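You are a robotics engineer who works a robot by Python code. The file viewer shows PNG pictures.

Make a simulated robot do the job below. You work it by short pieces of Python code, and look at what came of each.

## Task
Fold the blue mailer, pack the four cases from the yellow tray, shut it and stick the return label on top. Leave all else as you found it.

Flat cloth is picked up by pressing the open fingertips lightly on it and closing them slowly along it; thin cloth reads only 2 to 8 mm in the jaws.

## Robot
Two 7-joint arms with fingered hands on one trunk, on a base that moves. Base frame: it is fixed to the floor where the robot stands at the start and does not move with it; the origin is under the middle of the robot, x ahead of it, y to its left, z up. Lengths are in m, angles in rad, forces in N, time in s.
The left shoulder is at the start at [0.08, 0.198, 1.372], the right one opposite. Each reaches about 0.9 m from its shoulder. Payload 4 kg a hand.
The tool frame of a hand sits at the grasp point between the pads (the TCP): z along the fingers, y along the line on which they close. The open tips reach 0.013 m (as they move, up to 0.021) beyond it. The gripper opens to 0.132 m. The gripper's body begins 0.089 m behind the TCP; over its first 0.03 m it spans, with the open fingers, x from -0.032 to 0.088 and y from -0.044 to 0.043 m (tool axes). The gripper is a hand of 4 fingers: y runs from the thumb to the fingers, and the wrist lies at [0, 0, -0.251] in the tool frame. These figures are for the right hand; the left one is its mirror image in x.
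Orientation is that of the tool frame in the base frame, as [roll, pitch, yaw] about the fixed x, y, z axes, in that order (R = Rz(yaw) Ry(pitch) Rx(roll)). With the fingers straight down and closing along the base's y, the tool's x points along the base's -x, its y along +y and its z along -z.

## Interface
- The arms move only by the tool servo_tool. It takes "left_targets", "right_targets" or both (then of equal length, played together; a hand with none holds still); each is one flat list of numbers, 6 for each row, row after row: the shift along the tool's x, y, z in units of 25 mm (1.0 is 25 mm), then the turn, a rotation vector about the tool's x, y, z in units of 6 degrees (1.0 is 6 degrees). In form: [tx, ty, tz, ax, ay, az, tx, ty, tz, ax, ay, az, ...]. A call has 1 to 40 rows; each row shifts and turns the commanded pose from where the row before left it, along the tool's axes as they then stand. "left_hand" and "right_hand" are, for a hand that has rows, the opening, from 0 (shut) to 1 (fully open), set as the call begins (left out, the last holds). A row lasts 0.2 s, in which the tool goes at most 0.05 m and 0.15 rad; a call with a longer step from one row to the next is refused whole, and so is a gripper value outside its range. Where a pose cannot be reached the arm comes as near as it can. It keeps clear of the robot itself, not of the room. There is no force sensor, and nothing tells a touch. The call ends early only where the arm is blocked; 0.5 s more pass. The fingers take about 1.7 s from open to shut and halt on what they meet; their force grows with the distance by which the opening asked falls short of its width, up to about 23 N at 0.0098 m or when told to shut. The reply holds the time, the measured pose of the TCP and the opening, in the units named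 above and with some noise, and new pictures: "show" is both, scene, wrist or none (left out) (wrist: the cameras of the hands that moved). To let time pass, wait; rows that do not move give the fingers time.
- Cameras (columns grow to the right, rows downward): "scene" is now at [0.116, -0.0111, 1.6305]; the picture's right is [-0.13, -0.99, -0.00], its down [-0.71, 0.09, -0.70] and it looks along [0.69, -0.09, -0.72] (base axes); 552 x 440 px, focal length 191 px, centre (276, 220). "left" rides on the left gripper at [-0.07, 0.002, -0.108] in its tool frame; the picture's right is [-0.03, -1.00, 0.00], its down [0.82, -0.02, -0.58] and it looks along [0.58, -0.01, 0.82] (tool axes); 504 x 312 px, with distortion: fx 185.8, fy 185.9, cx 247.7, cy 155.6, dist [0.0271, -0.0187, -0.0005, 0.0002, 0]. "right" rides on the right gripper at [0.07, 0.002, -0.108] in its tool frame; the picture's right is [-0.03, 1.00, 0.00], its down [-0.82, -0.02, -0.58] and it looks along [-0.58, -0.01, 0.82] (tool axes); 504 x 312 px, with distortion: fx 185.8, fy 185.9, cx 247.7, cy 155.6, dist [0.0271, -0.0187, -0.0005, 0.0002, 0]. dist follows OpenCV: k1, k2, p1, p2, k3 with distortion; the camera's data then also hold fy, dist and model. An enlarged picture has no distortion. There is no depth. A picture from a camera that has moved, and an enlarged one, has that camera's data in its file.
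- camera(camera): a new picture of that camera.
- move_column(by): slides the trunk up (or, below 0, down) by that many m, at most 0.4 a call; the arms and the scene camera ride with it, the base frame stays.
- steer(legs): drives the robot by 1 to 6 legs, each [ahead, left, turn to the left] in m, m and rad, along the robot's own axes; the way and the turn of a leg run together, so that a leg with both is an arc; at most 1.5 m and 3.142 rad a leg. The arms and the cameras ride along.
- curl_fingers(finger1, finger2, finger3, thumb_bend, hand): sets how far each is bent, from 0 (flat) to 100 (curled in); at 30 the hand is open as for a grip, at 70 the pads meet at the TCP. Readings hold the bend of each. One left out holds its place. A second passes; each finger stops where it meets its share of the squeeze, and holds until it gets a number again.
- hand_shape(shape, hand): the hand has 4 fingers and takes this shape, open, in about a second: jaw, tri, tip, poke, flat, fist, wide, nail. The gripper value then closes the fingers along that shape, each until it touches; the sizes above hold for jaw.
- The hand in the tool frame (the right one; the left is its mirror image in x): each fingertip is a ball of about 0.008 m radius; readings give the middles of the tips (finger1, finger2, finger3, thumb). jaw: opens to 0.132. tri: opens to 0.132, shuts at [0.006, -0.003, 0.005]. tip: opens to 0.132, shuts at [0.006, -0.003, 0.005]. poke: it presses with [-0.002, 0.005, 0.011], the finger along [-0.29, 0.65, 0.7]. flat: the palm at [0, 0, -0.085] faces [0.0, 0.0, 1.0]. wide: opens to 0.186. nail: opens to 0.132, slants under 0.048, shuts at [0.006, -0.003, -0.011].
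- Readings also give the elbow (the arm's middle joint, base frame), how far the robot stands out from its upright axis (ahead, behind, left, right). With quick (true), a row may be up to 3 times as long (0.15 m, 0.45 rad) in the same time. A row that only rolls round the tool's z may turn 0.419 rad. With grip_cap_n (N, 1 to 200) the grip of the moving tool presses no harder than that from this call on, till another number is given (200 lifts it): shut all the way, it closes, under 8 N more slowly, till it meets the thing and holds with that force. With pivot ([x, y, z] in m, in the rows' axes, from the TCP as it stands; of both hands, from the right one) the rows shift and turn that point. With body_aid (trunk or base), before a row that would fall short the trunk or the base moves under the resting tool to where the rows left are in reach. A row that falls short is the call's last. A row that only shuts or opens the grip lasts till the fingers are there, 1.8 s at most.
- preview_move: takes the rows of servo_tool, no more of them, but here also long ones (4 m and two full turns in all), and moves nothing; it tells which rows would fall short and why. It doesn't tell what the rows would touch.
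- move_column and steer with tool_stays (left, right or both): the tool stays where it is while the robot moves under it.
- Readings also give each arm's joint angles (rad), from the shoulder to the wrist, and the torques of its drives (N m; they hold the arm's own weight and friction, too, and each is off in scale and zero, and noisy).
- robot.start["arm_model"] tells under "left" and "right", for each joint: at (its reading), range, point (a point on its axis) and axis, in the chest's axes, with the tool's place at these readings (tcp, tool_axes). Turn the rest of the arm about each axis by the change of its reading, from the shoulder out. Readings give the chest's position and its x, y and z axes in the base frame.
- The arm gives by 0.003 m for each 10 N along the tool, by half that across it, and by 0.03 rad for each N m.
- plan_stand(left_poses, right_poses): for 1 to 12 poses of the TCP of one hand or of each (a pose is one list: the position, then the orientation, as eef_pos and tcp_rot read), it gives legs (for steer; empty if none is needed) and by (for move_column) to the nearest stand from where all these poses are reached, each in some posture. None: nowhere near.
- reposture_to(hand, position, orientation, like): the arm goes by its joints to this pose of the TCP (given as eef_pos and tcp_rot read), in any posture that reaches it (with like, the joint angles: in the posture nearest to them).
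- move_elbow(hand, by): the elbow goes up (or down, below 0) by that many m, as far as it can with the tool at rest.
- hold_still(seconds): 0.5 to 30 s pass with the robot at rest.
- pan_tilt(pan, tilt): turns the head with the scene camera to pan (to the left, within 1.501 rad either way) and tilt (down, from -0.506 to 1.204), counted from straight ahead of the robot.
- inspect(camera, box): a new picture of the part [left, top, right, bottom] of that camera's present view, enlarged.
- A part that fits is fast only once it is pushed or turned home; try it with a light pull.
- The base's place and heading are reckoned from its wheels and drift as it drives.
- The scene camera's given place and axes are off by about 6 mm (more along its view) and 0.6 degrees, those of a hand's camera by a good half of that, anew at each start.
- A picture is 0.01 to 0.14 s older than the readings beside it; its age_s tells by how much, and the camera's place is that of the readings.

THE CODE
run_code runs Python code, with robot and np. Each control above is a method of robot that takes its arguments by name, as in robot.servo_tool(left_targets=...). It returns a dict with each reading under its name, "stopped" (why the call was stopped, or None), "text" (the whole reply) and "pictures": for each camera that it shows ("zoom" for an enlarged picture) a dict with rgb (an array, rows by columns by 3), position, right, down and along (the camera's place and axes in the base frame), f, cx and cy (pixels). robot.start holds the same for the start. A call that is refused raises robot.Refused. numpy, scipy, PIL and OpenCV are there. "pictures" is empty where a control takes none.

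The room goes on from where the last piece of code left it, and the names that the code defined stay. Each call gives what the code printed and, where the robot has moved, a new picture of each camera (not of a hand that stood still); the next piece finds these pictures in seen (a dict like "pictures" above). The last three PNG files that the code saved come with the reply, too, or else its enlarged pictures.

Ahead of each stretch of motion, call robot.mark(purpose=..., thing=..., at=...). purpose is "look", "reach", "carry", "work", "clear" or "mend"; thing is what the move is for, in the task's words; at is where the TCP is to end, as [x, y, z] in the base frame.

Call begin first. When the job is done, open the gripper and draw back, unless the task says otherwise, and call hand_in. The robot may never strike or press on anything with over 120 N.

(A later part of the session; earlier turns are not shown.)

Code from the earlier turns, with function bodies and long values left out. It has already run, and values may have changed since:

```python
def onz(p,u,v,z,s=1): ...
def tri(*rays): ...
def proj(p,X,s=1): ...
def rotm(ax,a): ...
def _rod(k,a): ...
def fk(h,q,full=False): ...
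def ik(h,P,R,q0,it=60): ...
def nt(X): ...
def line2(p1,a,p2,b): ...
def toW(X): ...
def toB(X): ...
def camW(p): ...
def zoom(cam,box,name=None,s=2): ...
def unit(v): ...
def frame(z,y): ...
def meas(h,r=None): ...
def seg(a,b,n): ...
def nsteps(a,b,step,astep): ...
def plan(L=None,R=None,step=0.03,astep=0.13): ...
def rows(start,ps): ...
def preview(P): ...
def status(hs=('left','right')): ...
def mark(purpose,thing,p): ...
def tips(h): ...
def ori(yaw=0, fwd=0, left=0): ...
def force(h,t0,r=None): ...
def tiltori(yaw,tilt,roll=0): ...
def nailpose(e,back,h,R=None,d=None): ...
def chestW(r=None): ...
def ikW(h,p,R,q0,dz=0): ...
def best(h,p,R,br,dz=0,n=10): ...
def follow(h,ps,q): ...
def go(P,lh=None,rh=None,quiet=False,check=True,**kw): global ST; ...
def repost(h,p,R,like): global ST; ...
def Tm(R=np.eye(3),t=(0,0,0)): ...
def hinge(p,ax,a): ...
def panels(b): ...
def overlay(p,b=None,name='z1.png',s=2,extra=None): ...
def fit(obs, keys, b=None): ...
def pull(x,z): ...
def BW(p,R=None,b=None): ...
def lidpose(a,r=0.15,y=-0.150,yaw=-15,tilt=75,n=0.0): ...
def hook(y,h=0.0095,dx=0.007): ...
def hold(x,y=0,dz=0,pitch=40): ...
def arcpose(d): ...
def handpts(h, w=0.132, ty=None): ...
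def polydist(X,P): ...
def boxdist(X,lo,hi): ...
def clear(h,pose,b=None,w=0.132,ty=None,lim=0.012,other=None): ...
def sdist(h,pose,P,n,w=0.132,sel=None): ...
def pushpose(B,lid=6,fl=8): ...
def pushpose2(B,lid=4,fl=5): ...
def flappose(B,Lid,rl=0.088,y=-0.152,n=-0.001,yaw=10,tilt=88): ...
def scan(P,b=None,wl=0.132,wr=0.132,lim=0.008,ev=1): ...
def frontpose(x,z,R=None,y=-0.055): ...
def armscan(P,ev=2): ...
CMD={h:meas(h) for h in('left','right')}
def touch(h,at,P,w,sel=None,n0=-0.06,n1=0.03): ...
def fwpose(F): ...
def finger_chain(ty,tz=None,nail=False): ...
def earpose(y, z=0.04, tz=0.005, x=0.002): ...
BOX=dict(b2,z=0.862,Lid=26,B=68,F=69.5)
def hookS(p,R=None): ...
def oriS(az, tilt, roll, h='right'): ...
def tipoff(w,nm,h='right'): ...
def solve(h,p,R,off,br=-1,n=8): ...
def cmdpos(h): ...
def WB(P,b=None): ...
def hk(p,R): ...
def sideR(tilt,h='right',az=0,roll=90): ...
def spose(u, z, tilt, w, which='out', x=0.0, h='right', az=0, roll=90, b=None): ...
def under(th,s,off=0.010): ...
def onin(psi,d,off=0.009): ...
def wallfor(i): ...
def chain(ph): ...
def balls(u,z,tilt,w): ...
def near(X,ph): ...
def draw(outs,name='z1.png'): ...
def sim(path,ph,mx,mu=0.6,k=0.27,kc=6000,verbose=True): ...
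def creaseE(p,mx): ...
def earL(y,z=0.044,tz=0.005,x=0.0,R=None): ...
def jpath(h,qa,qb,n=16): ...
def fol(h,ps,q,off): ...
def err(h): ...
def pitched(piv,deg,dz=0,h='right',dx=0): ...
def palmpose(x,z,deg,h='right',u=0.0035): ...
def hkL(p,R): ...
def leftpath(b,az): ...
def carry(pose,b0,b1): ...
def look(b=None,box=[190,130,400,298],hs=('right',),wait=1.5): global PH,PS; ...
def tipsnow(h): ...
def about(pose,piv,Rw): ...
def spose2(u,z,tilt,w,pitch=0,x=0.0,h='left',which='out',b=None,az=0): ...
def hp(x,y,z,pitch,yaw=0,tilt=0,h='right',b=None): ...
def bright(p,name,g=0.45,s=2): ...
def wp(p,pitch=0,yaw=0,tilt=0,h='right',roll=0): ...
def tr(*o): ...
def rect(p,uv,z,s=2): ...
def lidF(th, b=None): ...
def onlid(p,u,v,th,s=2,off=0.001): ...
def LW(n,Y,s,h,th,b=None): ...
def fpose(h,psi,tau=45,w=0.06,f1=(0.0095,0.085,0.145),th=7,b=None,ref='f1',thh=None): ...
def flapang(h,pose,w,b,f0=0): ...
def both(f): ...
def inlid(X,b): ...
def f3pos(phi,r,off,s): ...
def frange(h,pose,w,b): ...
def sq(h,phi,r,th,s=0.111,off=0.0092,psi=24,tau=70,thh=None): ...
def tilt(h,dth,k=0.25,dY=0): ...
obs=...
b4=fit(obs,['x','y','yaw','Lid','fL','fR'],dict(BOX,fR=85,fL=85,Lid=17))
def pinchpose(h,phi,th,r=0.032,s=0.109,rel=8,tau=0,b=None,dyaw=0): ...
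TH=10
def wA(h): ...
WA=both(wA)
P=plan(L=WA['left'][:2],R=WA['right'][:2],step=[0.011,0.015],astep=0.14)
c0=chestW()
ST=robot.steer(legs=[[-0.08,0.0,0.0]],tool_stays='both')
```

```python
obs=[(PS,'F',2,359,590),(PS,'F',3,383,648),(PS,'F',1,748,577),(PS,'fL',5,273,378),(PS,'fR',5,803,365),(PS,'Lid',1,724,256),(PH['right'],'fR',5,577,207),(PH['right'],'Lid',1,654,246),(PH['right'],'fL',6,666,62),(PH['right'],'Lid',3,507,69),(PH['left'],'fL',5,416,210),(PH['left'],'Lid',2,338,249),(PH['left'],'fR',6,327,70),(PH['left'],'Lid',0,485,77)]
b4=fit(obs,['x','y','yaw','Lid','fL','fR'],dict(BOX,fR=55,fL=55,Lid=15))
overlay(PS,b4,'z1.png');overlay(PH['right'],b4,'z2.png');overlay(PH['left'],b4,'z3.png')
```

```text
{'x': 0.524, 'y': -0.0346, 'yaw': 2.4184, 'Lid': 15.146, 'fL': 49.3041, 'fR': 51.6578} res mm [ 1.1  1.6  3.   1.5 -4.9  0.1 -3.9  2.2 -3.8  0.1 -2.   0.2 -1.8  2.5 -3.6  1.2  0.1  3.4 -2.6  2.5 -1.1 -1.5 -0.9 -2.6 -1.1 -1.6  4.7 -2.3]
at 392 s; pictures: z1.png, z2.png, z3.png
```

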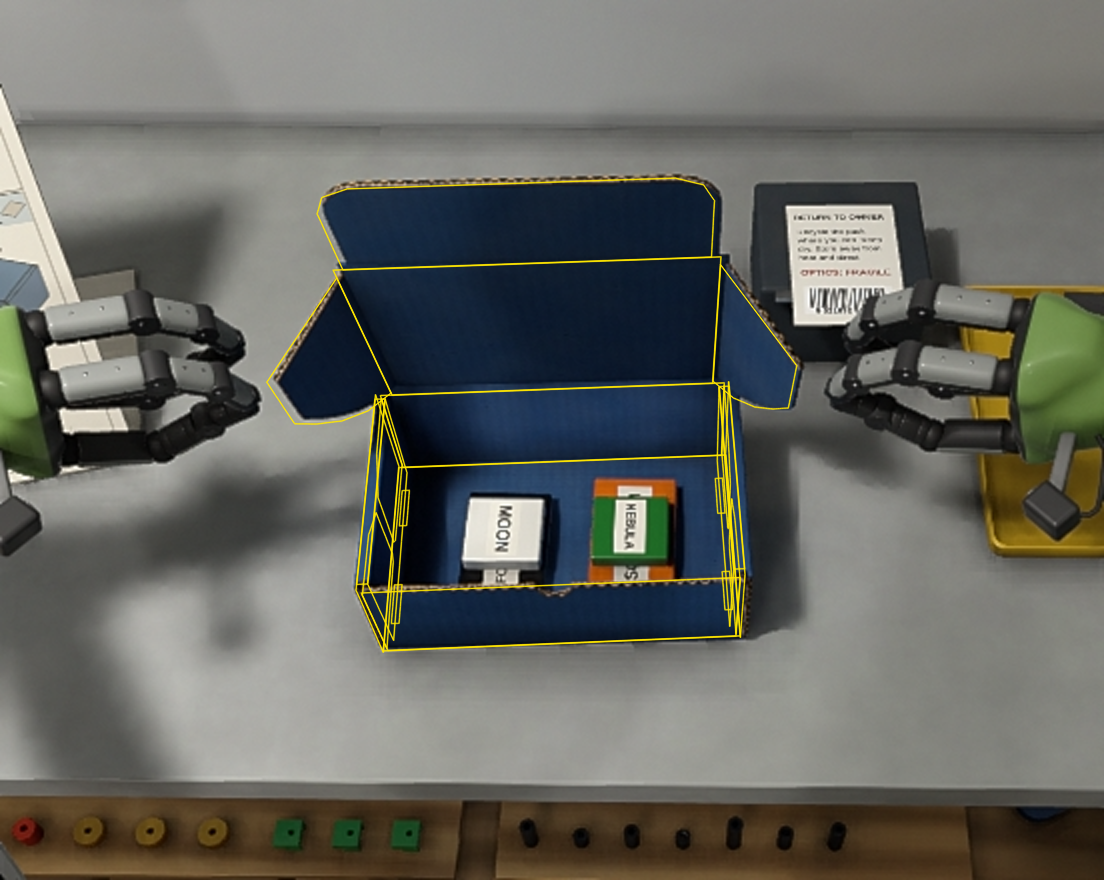

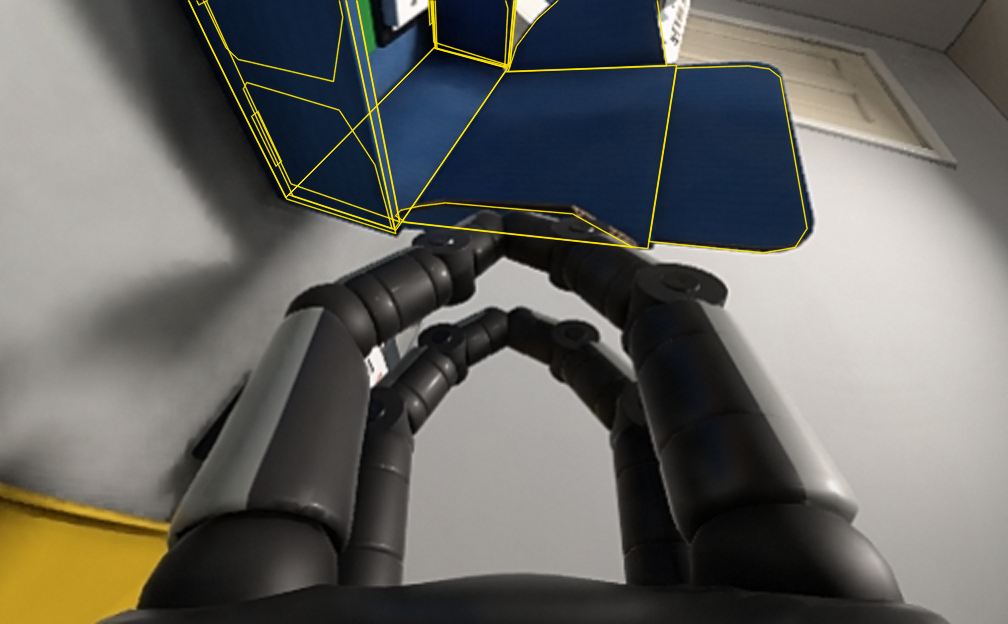

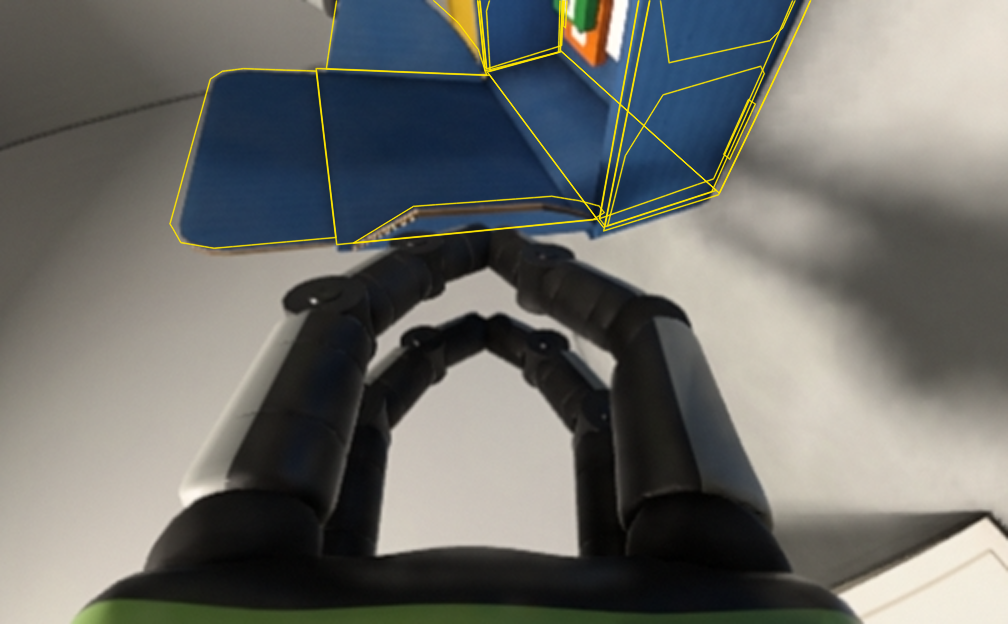

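```python
BOX.update(x=0.5252,y=-0.035,yaw=1.9,Lid=15,fR=52,fL=52);TH=14
def wA(h):
    sg=1 if h=='left' else -1
    c=pinchpose(h,55,TH,r=0.036,s=0.156)
    m=seg(CMD[h],c,2)[0];m=(m[0]+[0,sg*0.016,0.022],m[1])
    return [m,c,pinchpose(h,54,TH,r=0.033,s=0.108)]
WA=both(wA)
P=plan(L=WA['left'],R=WA['right'],step=[0.02,0.02,0.012],astep=0.14)
scan(P,wl=0.04,wr=0.04,lim=0.01);armscan(P,4)
mark('reach','side flaps of the blue mailer',WA['right'][-1][0])
go(P,lh=0.04/0.186,rh=0.04/0.186)
look(dict(BOX),box=[170,120,340,256],hs=('right','left'),wait=0.1)
```

```text
0 {'left': {'fL': ('f1tip', 6)}, 'right': {'fR': ('f1tip', 9)}}
1 {'left': {'fL': ('f1tip', 10)}}
l 0 [0.537 0.142 1.028] [ 0.59  0.21  0.76  0.81  2.09 -2.31 -0.89] j3 [0.06 0.1  1.15] j4 [0.19 0.19 1.09] 
l 4 [0.534 0.135 1.065] [ 0.48  0.18  0.96  0.95  1.93 -2.55 -0.79] j3 [0.06 0.1  1.15] j4 [0.21 0.17 1.12] 
l 8 [0.531 0.112 1.079] [ 0.27  0.12  1.07  1.12  1.68 -2.76 -0.78] j3 [0.05 0.09 1.15] j4 [0.21 0.13 1.12] 
l 12 [0.532 0.091 1.074] [ 0.06  0.1   0.98  1.32  1.37 -2.84 -0.89] j3 [0.05 0.08 1.15] j4 [0.21 0.09 1.11] 
l 16 [0.544 0.09  1.038] [ 0.06  0.18  0.73  1.45  1.24 -2.69 -1.04] j3 [0.06 0.08 1.15] j4 [0.22 0.09 1.08] 
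r 0 [ 0.541 -0.214  1.028] [ 0.28 -0.08  1.01  0.89  1.83 -1.95 -0.97] j3 [ 0.02 -0.31  1.15] j4 [ 0.17 -0.35  1.08] 
r 4 [ 0.54  -0.206  1.064] [ 0.15 -0.02  1.17  0.95  1.6  -2.21 -0.86] j3 [ 0.03 -0.31  1.15] j4 [ 0.19 -0.34  1.11] 
r 8 [ 0.538 -0.182  1.079] [-0.09  0.04  1.22  0.99  1.29 -2.43 -0.85] j3 [ 0.04 -0.31  1.15] j4 [ 0.21 -0.3   1.13] 
r 12 [ 0.54  -0.16   1.074] [-0.3   0.12  1.13  1.05  0.98 -2.51 -0.95] j3 [ 0.05 -0.31  1.15] j4 [ 0.21 -0.26  1.13] 
r 16 [ 0.552 -0.159  1.038] [-0.29  0.14  0.99  1.1   0.88 -2.38 -1.06] j3 [ 0.05 -0.31  1.15] j4 [ 0.21 -0.26  1.11] 
left pos [0.5424 0.0896 1.0359] err mm [-1.2 -0.7 -1.7] rot err deg [-0.2  0.4 -0.1] w 0.0386 q [0.07, 0.024, 1.052, 1.196, 1.068, -2.478, -1.22] tau [-0.62, 12.18, 11.88, 6.29, 0.1, 0.24, 0.11]
right pos [ 0.5516 -0.1582  1.0367] err mm [-0.2  0.6 -0.9] rot err deg [-0.1  0.1  0. ] w 0.0401 q [-0.302, 0.148, 0.984, 1.098, 0.878, -2.374, -1.061] tau [-0.38, 19.13, 9.73, 6.09, 0.01, 0.21, -0.14]
at 396 s; pictures: scene, right, left, z1.png, z2.png, z3.png
```

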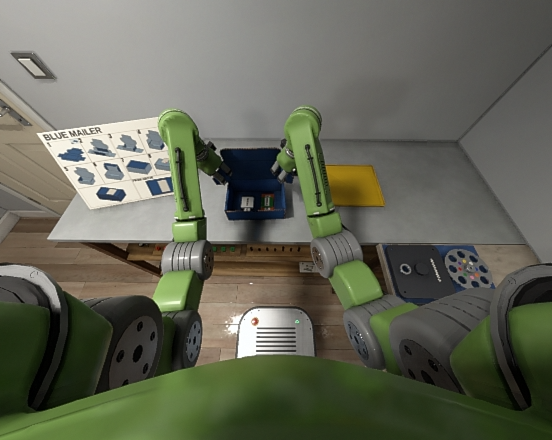

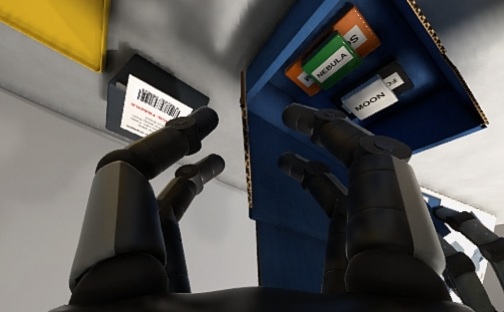

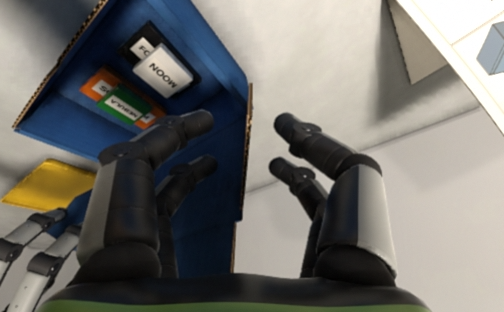

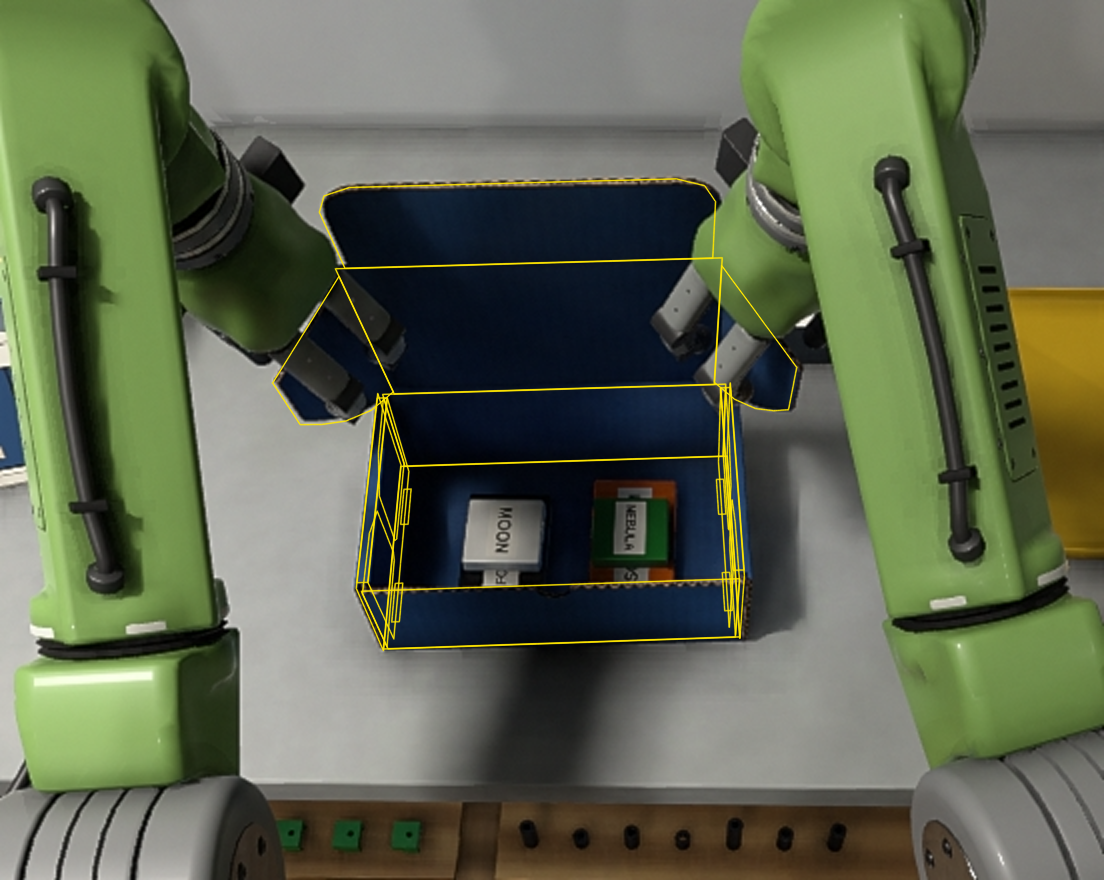

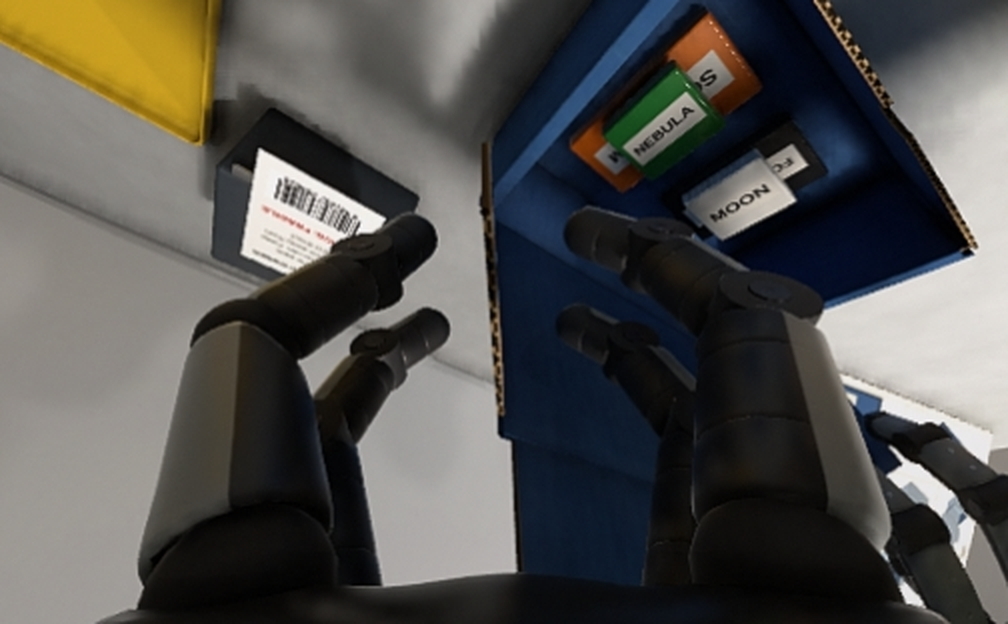

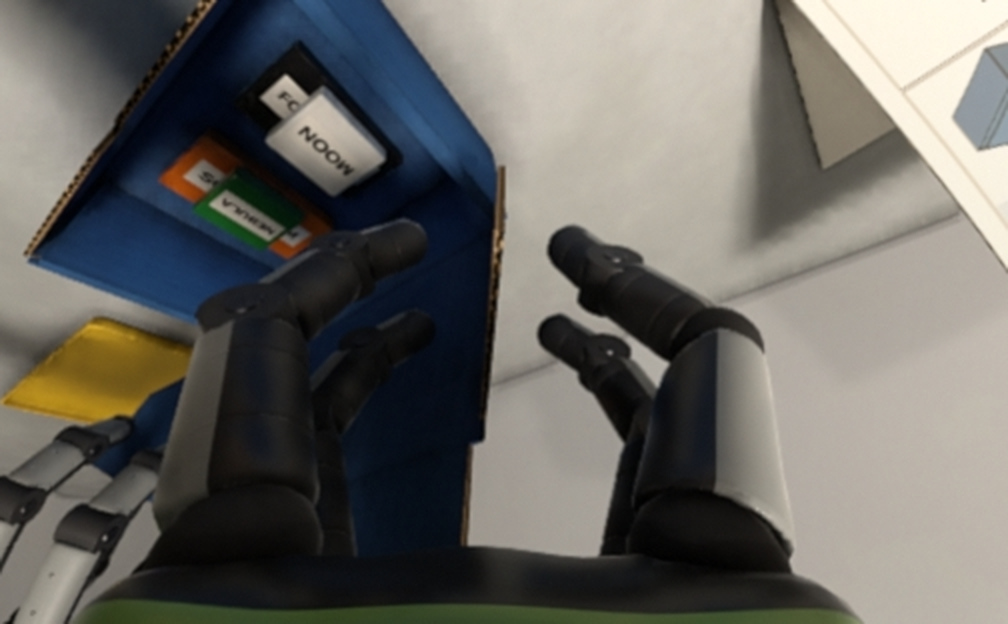

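```python
pp=panels(BOX);print(proj(PH['right'],pp['fR'][4:],2).round(),proj(PH['left'],pp['fL'][4:],2).round())
mark('work','side flaps of the blue mailer',pinchpose('right',93,TH+2,r=0.033,s=0.108)[0])
go({h:[CMD[h]] for h in CMD},lh=0,rh=0,grip_cap_n=20,check=False)
for h in CMD: print(ST[h+'_fingertips'])
WB_=both(lambda h:[pinchpose(h,f,TH+2*(f-54)/39,r=0.033,s=0.108) for f in(60,67,74,81,87,93)])
P=plan(L=WB_['left'],R=WB_['right'],step=0.012,astep=0.13)
go(P)
for h in CMD: print(ST[h+'_fingertips'])
look(dict(BOX,fR=93,fL=93,Lid=17),box=[170,120,340,256],hs=('right','left'),wait=0.1)
```

```text
[[487. 148.]
 [484. 217.]
 [498. 416.]] [[510. 152.]
 [513. 223.]
 [498. 420.]]
left pos [0.5436 0.0902 1.0379] err mm [ 0.  -0.1  0.3] rot err deg [-0.2  0.4 -0.1] w 0.0001 q [0.07, 0.028, 1.052, 1.192, 1.07, -2.48, -1.222] tau [0.04, 13.84, 12.58, 6.23, -0.11, 0.17, 0.16]
right pos [ 0.5512 -0.1585  1.0368] err mm [-0.6  0.3 -0.8] rot err deg [0. 0. 0.] w 0.0017 q [-0.3, 0.145, 0.986, 1.101, 0.88, -2.374, -1.061] tau [0.36, 18.08, 9.67, 5.86, -0.15, -0.16, -0.02]
[[-0.0176, 0.0069, 0.0047], [0.0171, 0.0065, 0.0048], [0.0182, -0.0063, 0.0047], [-0.0183, -0.0058, 0.0045]]
[[0.0176, 0.0061, 0.0041], [-0.0183, 0.0059, 0.0036], [-0.0178, -0.0073, 0.0048], [0.0176, -0.0069, 0.0052]]
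left pos [0.5353 0.0683 1.0345] err mm [ 0.6 -0.3  0.5] rot err deg [ 0.   0.3 -0.3] w 0.0001 q [-0.037, -0.106, 1.152, 1.216, 0.833, -2.342, -0.595] tau [0.53, 11.91, 12.54, 6.79, -0.21, 0.28, 0.2]
right pos [ 0.5401 -0.1371  1.0346] err mm [-1.4  0.6  0.6] rot err deg [-0.3 -0.1  0.1] w 0.0017 q [-0.412, 0.065, 1.068, 1.075, 0.661, -2.278, -0.393] tau [0.23, 18.62, 9.6, 6.07, -0.3, 0.03, -0.06]
[[-0.0176, 0.0069, 0.0047], [0.0171, 0.0065, 0.0048], [0.0182, -0.0063, 0.0047], [-0.0183, -0.0058, 0.0045]]
[[0.0176, 0.0061, 0.0041], [-0.0182, 0.0067, 0.0055], [-0.0183, -0.0068, 0.0037], [0.0176, -0.0069, 0.0052]]
at 400 s; pictures: scene, right, left, z1.png, z2.png, z3.png
```

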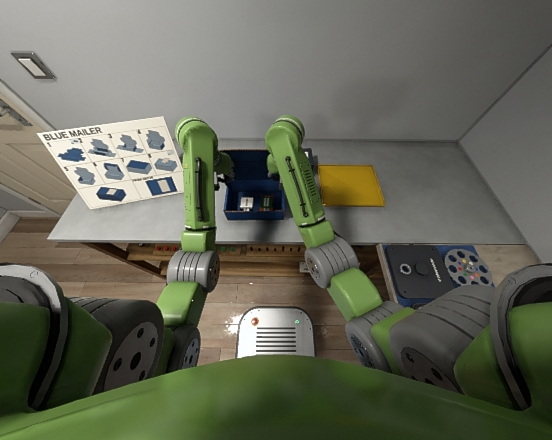

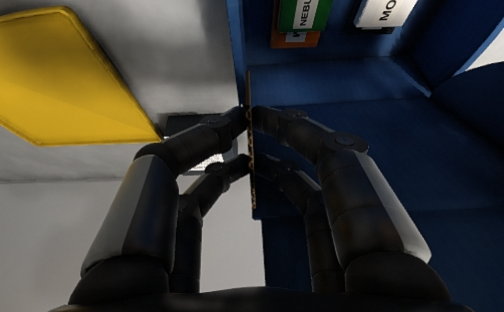

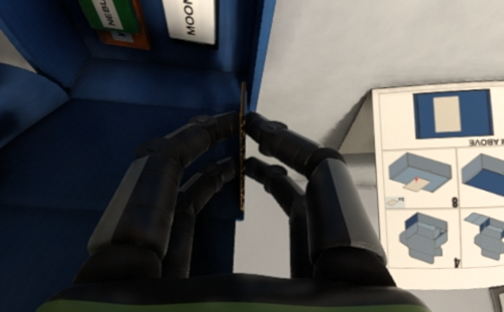

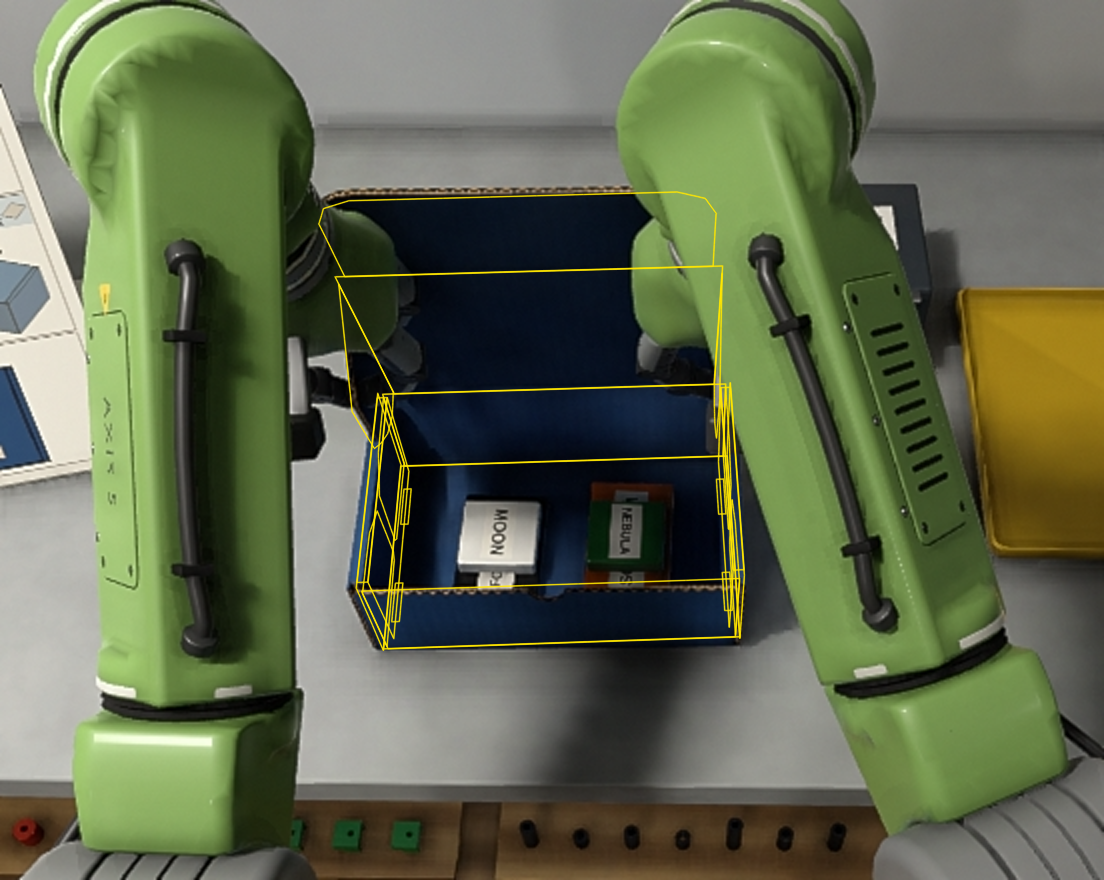

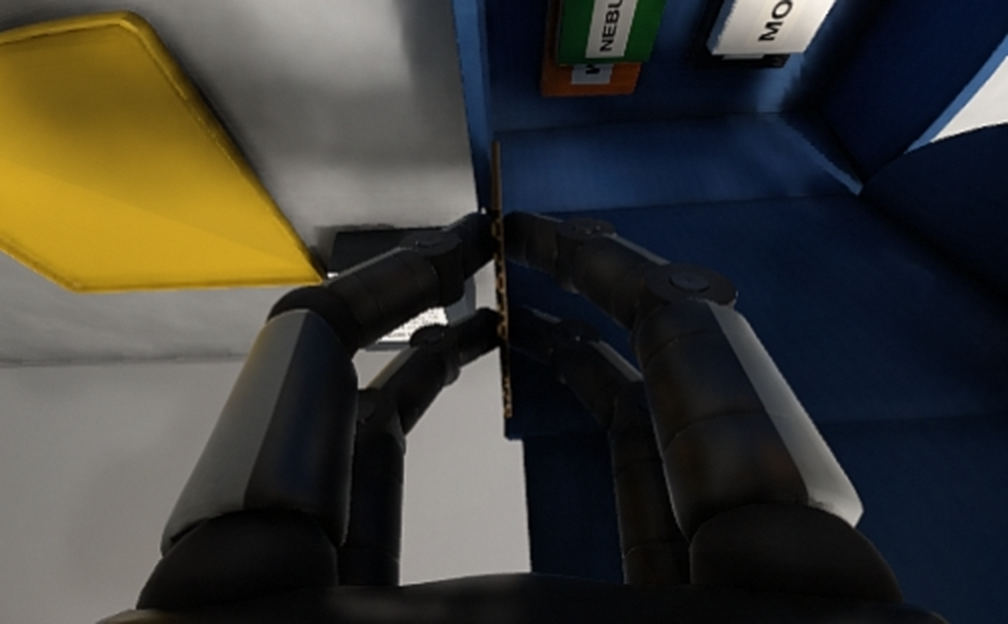

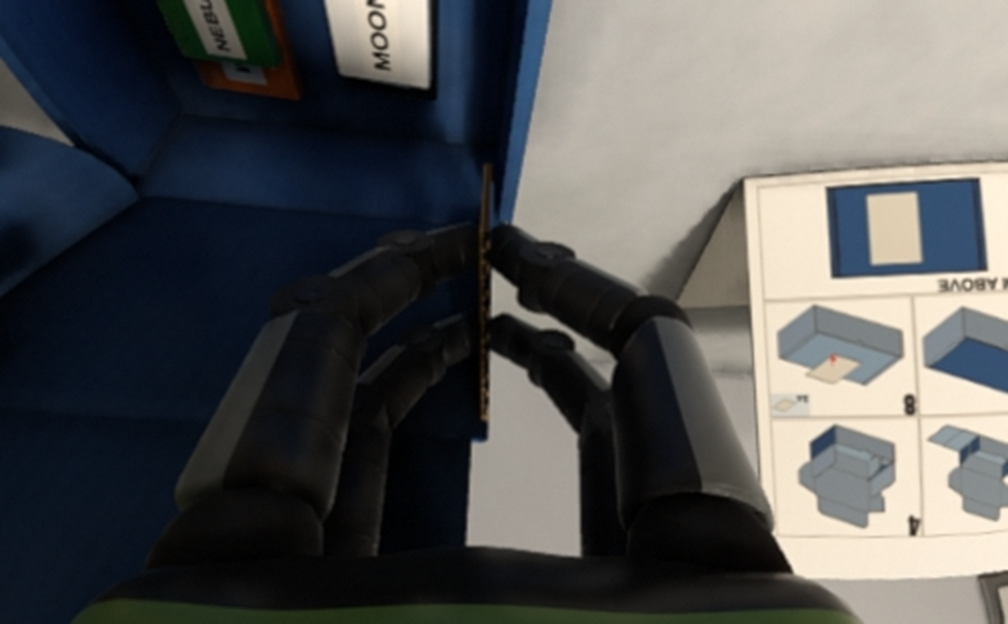

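```python
obs=[(PS,'F',2,352,589),(PS,'F',3,378,648),(PS,'F',1,741,584),(PS,'F',0,737,645),(PH['right'],'fR',5,497,213),(PH['right'],'fR',6,509,415),(PH['right'],'Lid',3,862,194),(PH['left'],'fL',5,484,232),(PH['left'],'fL',6,484,419),(PH['left'],'Lid',0,140,197)]
b4=fit(obs,['x','y','yaw','Lid','fL','fR'],dict(BOX,fR=92,fL=92,Lid=16))
for h in('left','right'): print(h,inlid(tips(h),b4).round(4))
BOX.update(b4)
C0={h:CMD[h] for h in CMD};F1={h:C0[h][0] for h in C0}
th0=BOX['Lid']-1
def swing(h,th):
    return tilt(h,th-th0,k=1.0)
WC=both(lambda h:[swing(h,t) for t in np.linspace(th0,57,9)[1:]])
for t,ps in zip(np.linspace(th0,57,9)[1:],WC['left']): print(round(t),{k:v for k,v in clear('left',ps,dict(BOX,Lid=t+1),w=0.0,lim=0.008).items() if k[0]!='f'})
P=plan(L=WC['left'],R=WC['right'],step=0.012,astep=0.1);armscan(P,3)
```

```text
{'x': 0.5226, 'y': -0.0326, 'yaw': 1.6495, 'Lid': 15.4876, 'fL': 99.3328, 'fR': 92.3336} res mm [ 2.4  2.9  3.3  2.1 -3.8 -0.9 -4.1 -2.9  0.1  2.4 -2.5  0.1 -6.4 -2.7 -0.2 -2.2  6.7  0.3  2.6 -5.8]
left [[0.0499 0.0928 0.1025]
 [0.0157 0.0949 0.1079]
 [0.0152 0.1078 0.1082]
 [0.0512 0.1054 0.1025]]
right [[ 0.051  -0.0982  0.1033]
 [ 0.0155 -0.0992  0.1079]
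 [ 0.0163 -0.1127  0.1097]
 [ 0.0514 -0.1112  0.1022]]
20 {'Lid': ('f21', 5), 'Tk': ('f21', 7)}
25 {'Lid': ('f21', 5), 'Tk': ('f21', 7)}
30 {'Lid': ('f21', 5), 'Tk': ('f21', 7)}
36 {'Lid': ('f21', 5), 'Tk': ('f21', 7)}
41 {'Lid': ('f21', 5), 'Tk': ('f21', 7)}
46 {'Lid': ('f21', 5), 'Tk': ('f21', 7)}
52 {'Lid': ('f21', 5), 'Tk': ('f21', 7)}
57 {'Lid': ('f21', 5), 'Tk': ('f21', 7), 'eFL': ('thtip', 8), 'oL': ('th2', 4), 'sL': ('thtip', 2), 'iL': ('thtip', 2)}
l 0 [0.526 0.068 1.028] [-0.05 -0.21  1.09  1.39  0.73 -2.2  -0.67] j3 [-0.    0.08  1.16] j4 [0.15 0.08 1.08] 
l 3 [0.504 0.068 1.005] [-0.07 -0.44  0.86  1.79  0.44 -1.71 -0.91] j3 [-0.04  0.09  1.17] j4 [0.06 0.08 1.03] 
l 6 [0.488 0.067 0.978] [-0.1  -0.58  0.59  1.97  0.14 -1.07 -1.07] j3 [-0.06  0.09  1.18] j4 [-0.03  0.09  1.01] 
l 7 [0.485 0.067 0.967] [-0.11 -0.6   0.5   1.97  0.02 -0.85 -1.09] j3 [-0.06  0.09  1.18] j4 [-0.05  0.09  1.01] 
r 0 [ 0.533 -0.138  1.028] [-0.43 -0.05  1.04  1.23  0.56 -2.17 -0.45] j3 [ 0.02 -0.32  1.15] j4 [ 0.17 -0.25  1.09] 
r 3 [ 0.51  -0.139  1.006] [-0.51 -0.29  0.89  1.58  0.19 -1.75 -0.59] j3 [-0.01 -0.34  1.16] j4 [ 0.09 -0.28  1.04] 
r 6 [ 0.495 -0.139  0.978] [-0.6  -0.44  0.67  1.74 -0.23 -1.25 -0.56] j3 [-0.03 -0.35  1.17] j4 [ 0.03 -0.31  1.01] 
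r 7 [ 0.491 -0.139  0.968] [-0.63 -0.46  0.6   1.75 -0.41 -1.09 -0.49] j3 [-0.03 -0.36  1.17] j4 [ 0.02 -0.32  1.01]
at 400 s; pictures: none, as the robot has not moved
```

```python
BOX.update(x=0.5235,y=-0.0325,yaw=0.9)
WC=both(lambda h:[swing(h,t) for t in (19,24,29,34,38)])
P=plan(L=WC['left'],R=WC['right'],step=0.012,astep=0.1)
mark('work','lid of the blue mailer',swing('right',56)[0])
go(P)
look(dict(BOX,fR=93,fL=93,Lid=39),box=[190,150,330,262],hs=('right','left'),wait=0.1)
```

```text
left pos [0.5011 0.068  1.0015] err mm [ 0.1 -0.1  0.7] rot err deg [-0.   0.5  0.1] w 0.0001 q [-0.065, -0.471, 0.843, 1.817, 0.41, -1.635, -0.937] tau [0.16, 7.33, 10.72, 7.0, -0.14, 0.75, 0.17]
right pos [ 0.5079 -0.1387  1.0021] err mm [ 0.3 -0.4 -0.2] rot err deg [-0.3  0.3  0.1] w 0.0017 q [-0.538, -0.316, 0.873, 1.593, 0.134, -1.688, -0.595] tau [-0.4, 11.28, 8.07, 5.52, -0.31, 0.44, 0.0]
at 401 s; pictures: scene, right, left, z1.png, z2.png, z3.png
```

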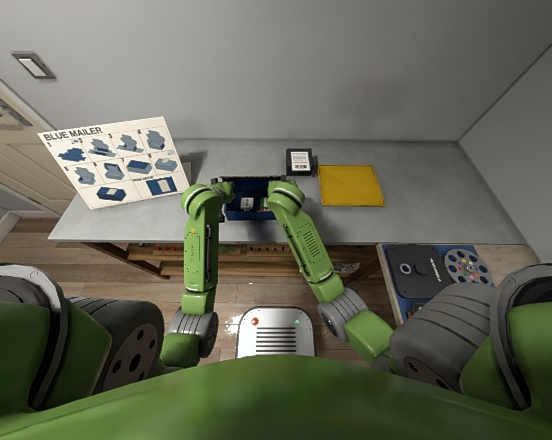

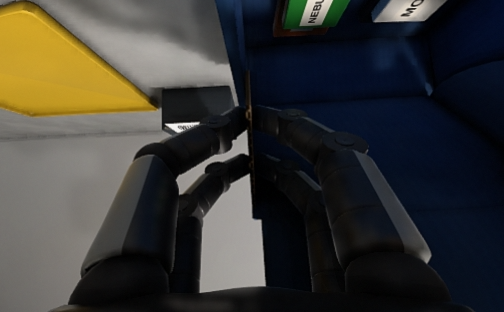

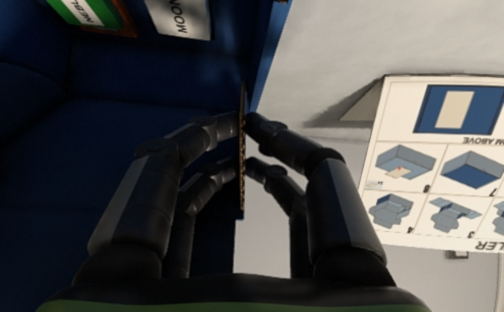

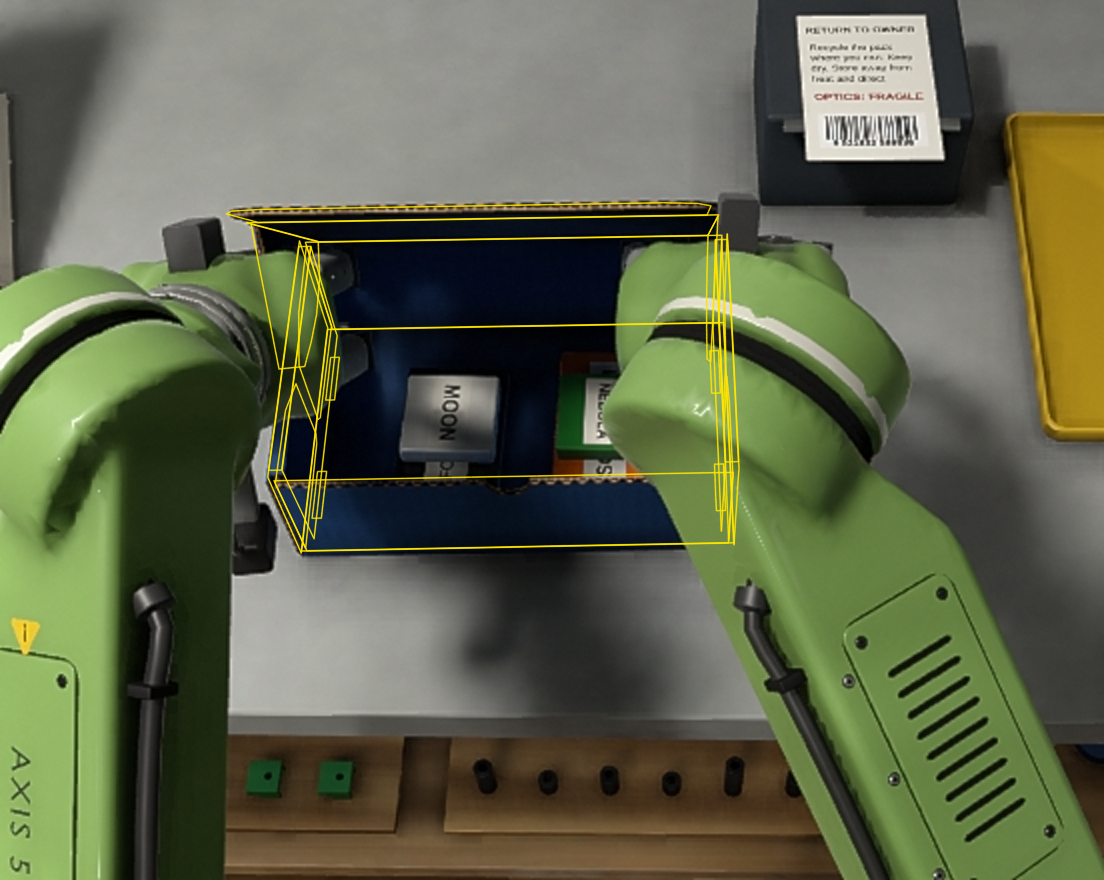

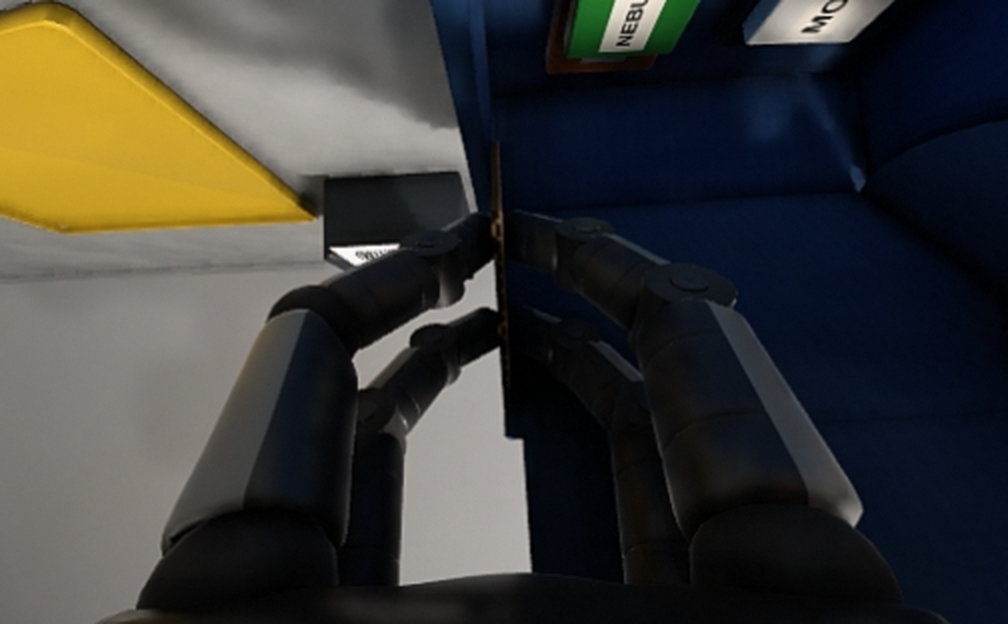

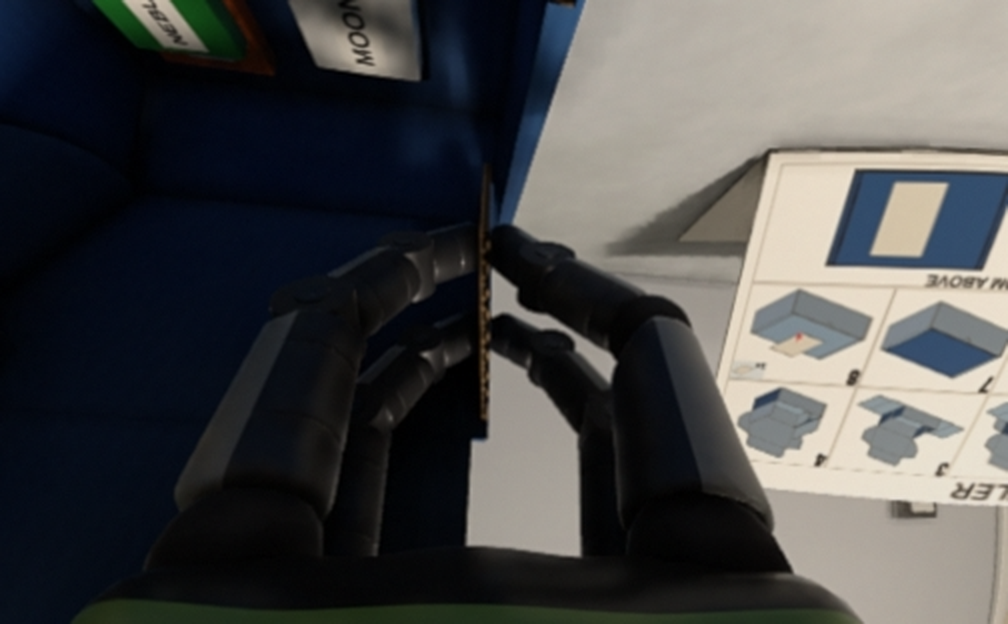

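```python
WC=both(lambda h:[swing(h,t) for t in (43,48,52,56)])
P=plan(L=WC['left'],R=WC['right'],step=0.012,astep=0.1)
go(P);T_lid=ST['time']
BOX.update(fR=92,fL=92,Lid=57)
look(BOX,box=[190,150,330,262],hs=('right','left'),wait=0.1);bright(PH['right'],'z2.png',0.6);bright(PH['left'],'z3.png',0.6)
```

```text
left pos [0.4847 0.0661 0.9699] err mm [-1.2 -1.7  2. ] rot err deg [ 0.2  0.4 -0.2] w 0.0001 q [-0.084, -0.613, 0.545, 1.963, 0.08, -0.894, -1.117] tau [-0.43, 2.8, 8.15, 7.87, -0.35, 0.94, 0.27]
right pos [ 0.4911 -0.1391  0.9697] err mm [-0.7 -0.5 -0.5] rot err deg [-0.1  0.1 -0. ] w 0.0016 q [-0.634, -0.459, 0.635, 1.728, -0.379, -1.134, -0.508] tau [0.97, 5.85, 6.85, 6.98, -0.6, 0.15, 0.03]
at 403 s; pictures: scene, right, left, z1.png, z2.png, z3.png
```

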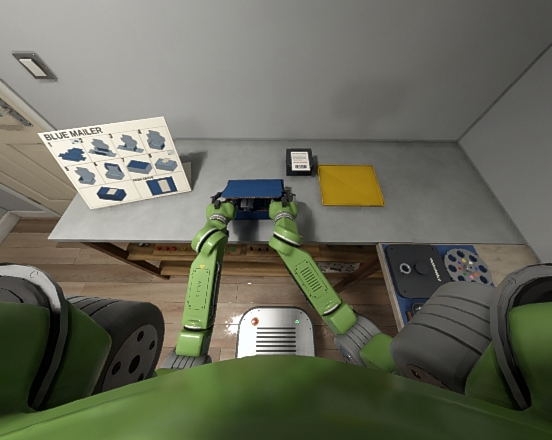

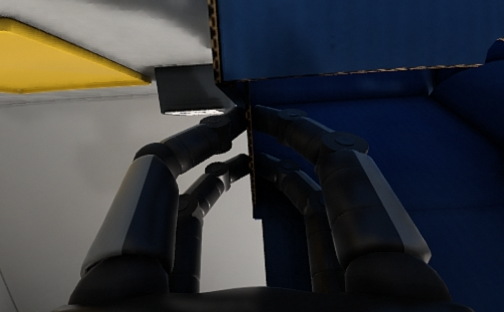

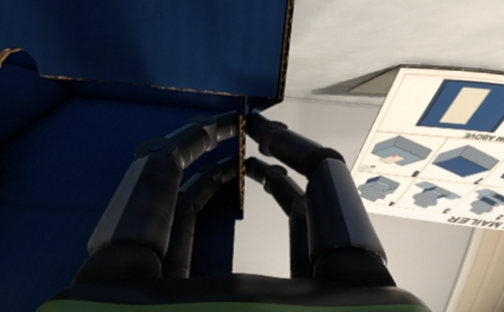

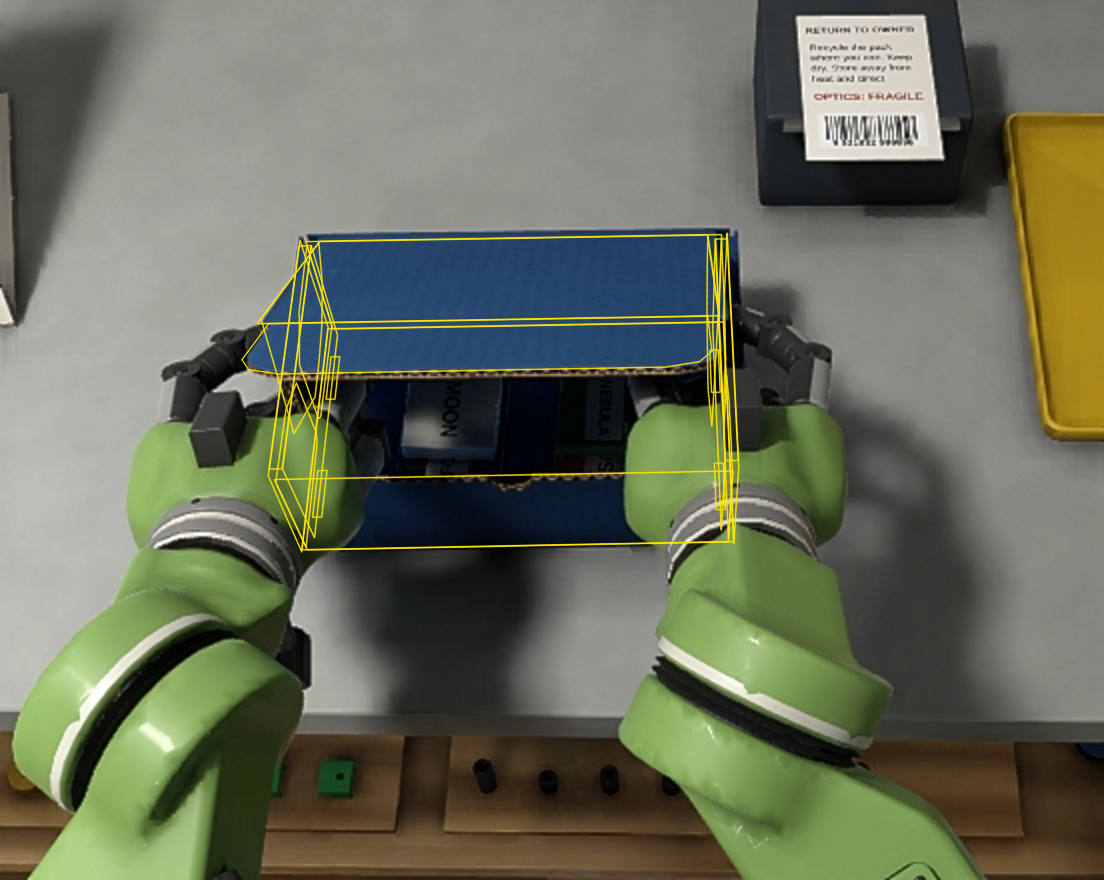

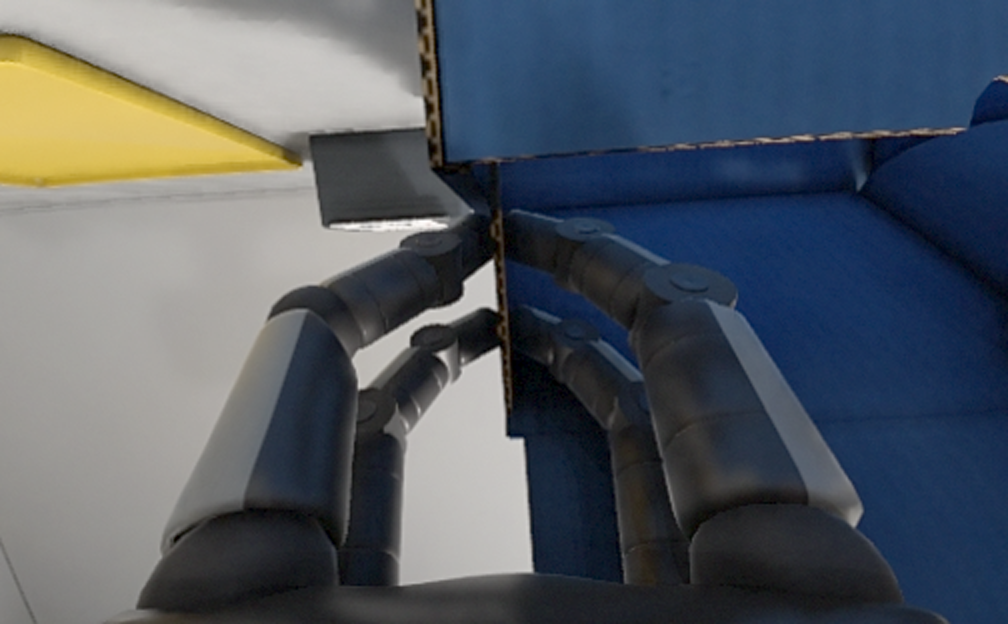

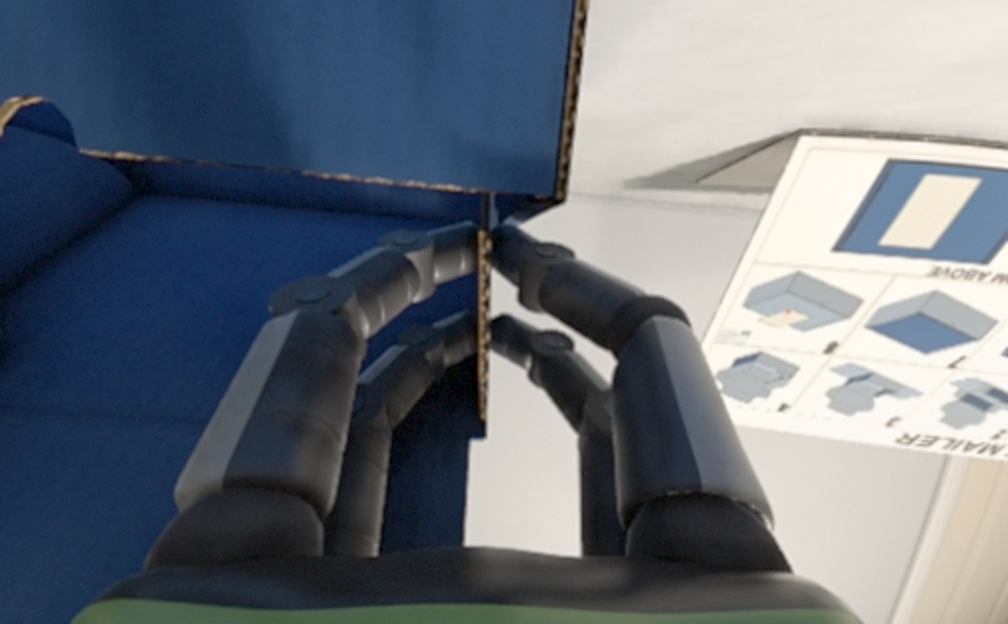

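```python
ST=robot.hold_still(seconds=8)
mark('clear','side flaps of the blue mailer',CMD['right'][0])
go({h:[CMD[h]] for h in CMD},lh=0.016/0.186,rh=0.016/0.186,check=False)
look(BOX,box=[190,150,330,262],hs=('right','left'),wait=2.0);bright(PH['right'],'z2.png',0.6);bright(PH['left'],'z3.png',0.6)
```

```text
left pos [0.4856 0.0663 0.9674] err mm [-0.2 -1.6 -0.5] rot err deg [ 0.   0.2 -0.1] w 0.016 q [-0.084, -0.609, 0.543, 1.96, 0.077, -0.888, -1.114] tau [-0.34, 3.19, 7.81, 7.21, -0.01, 0.82, 0.06]
right pos [ 0.4905 -0.1399  0.971 ] err mm [-1.4 -1.4  0.8] rot err deg [ 0.1 -0.  -0.2] w 0.0151 q [-0.635, -0.461, 0.634, 1.73, -0.384, -1.131, -0.501] tau [-0.05, 7.32, 7.41, 6.78, -0.39, 0.5, -0.1]
at 413 s; pictures: scene, right, left, z1.png, z2.png, z3.png
```

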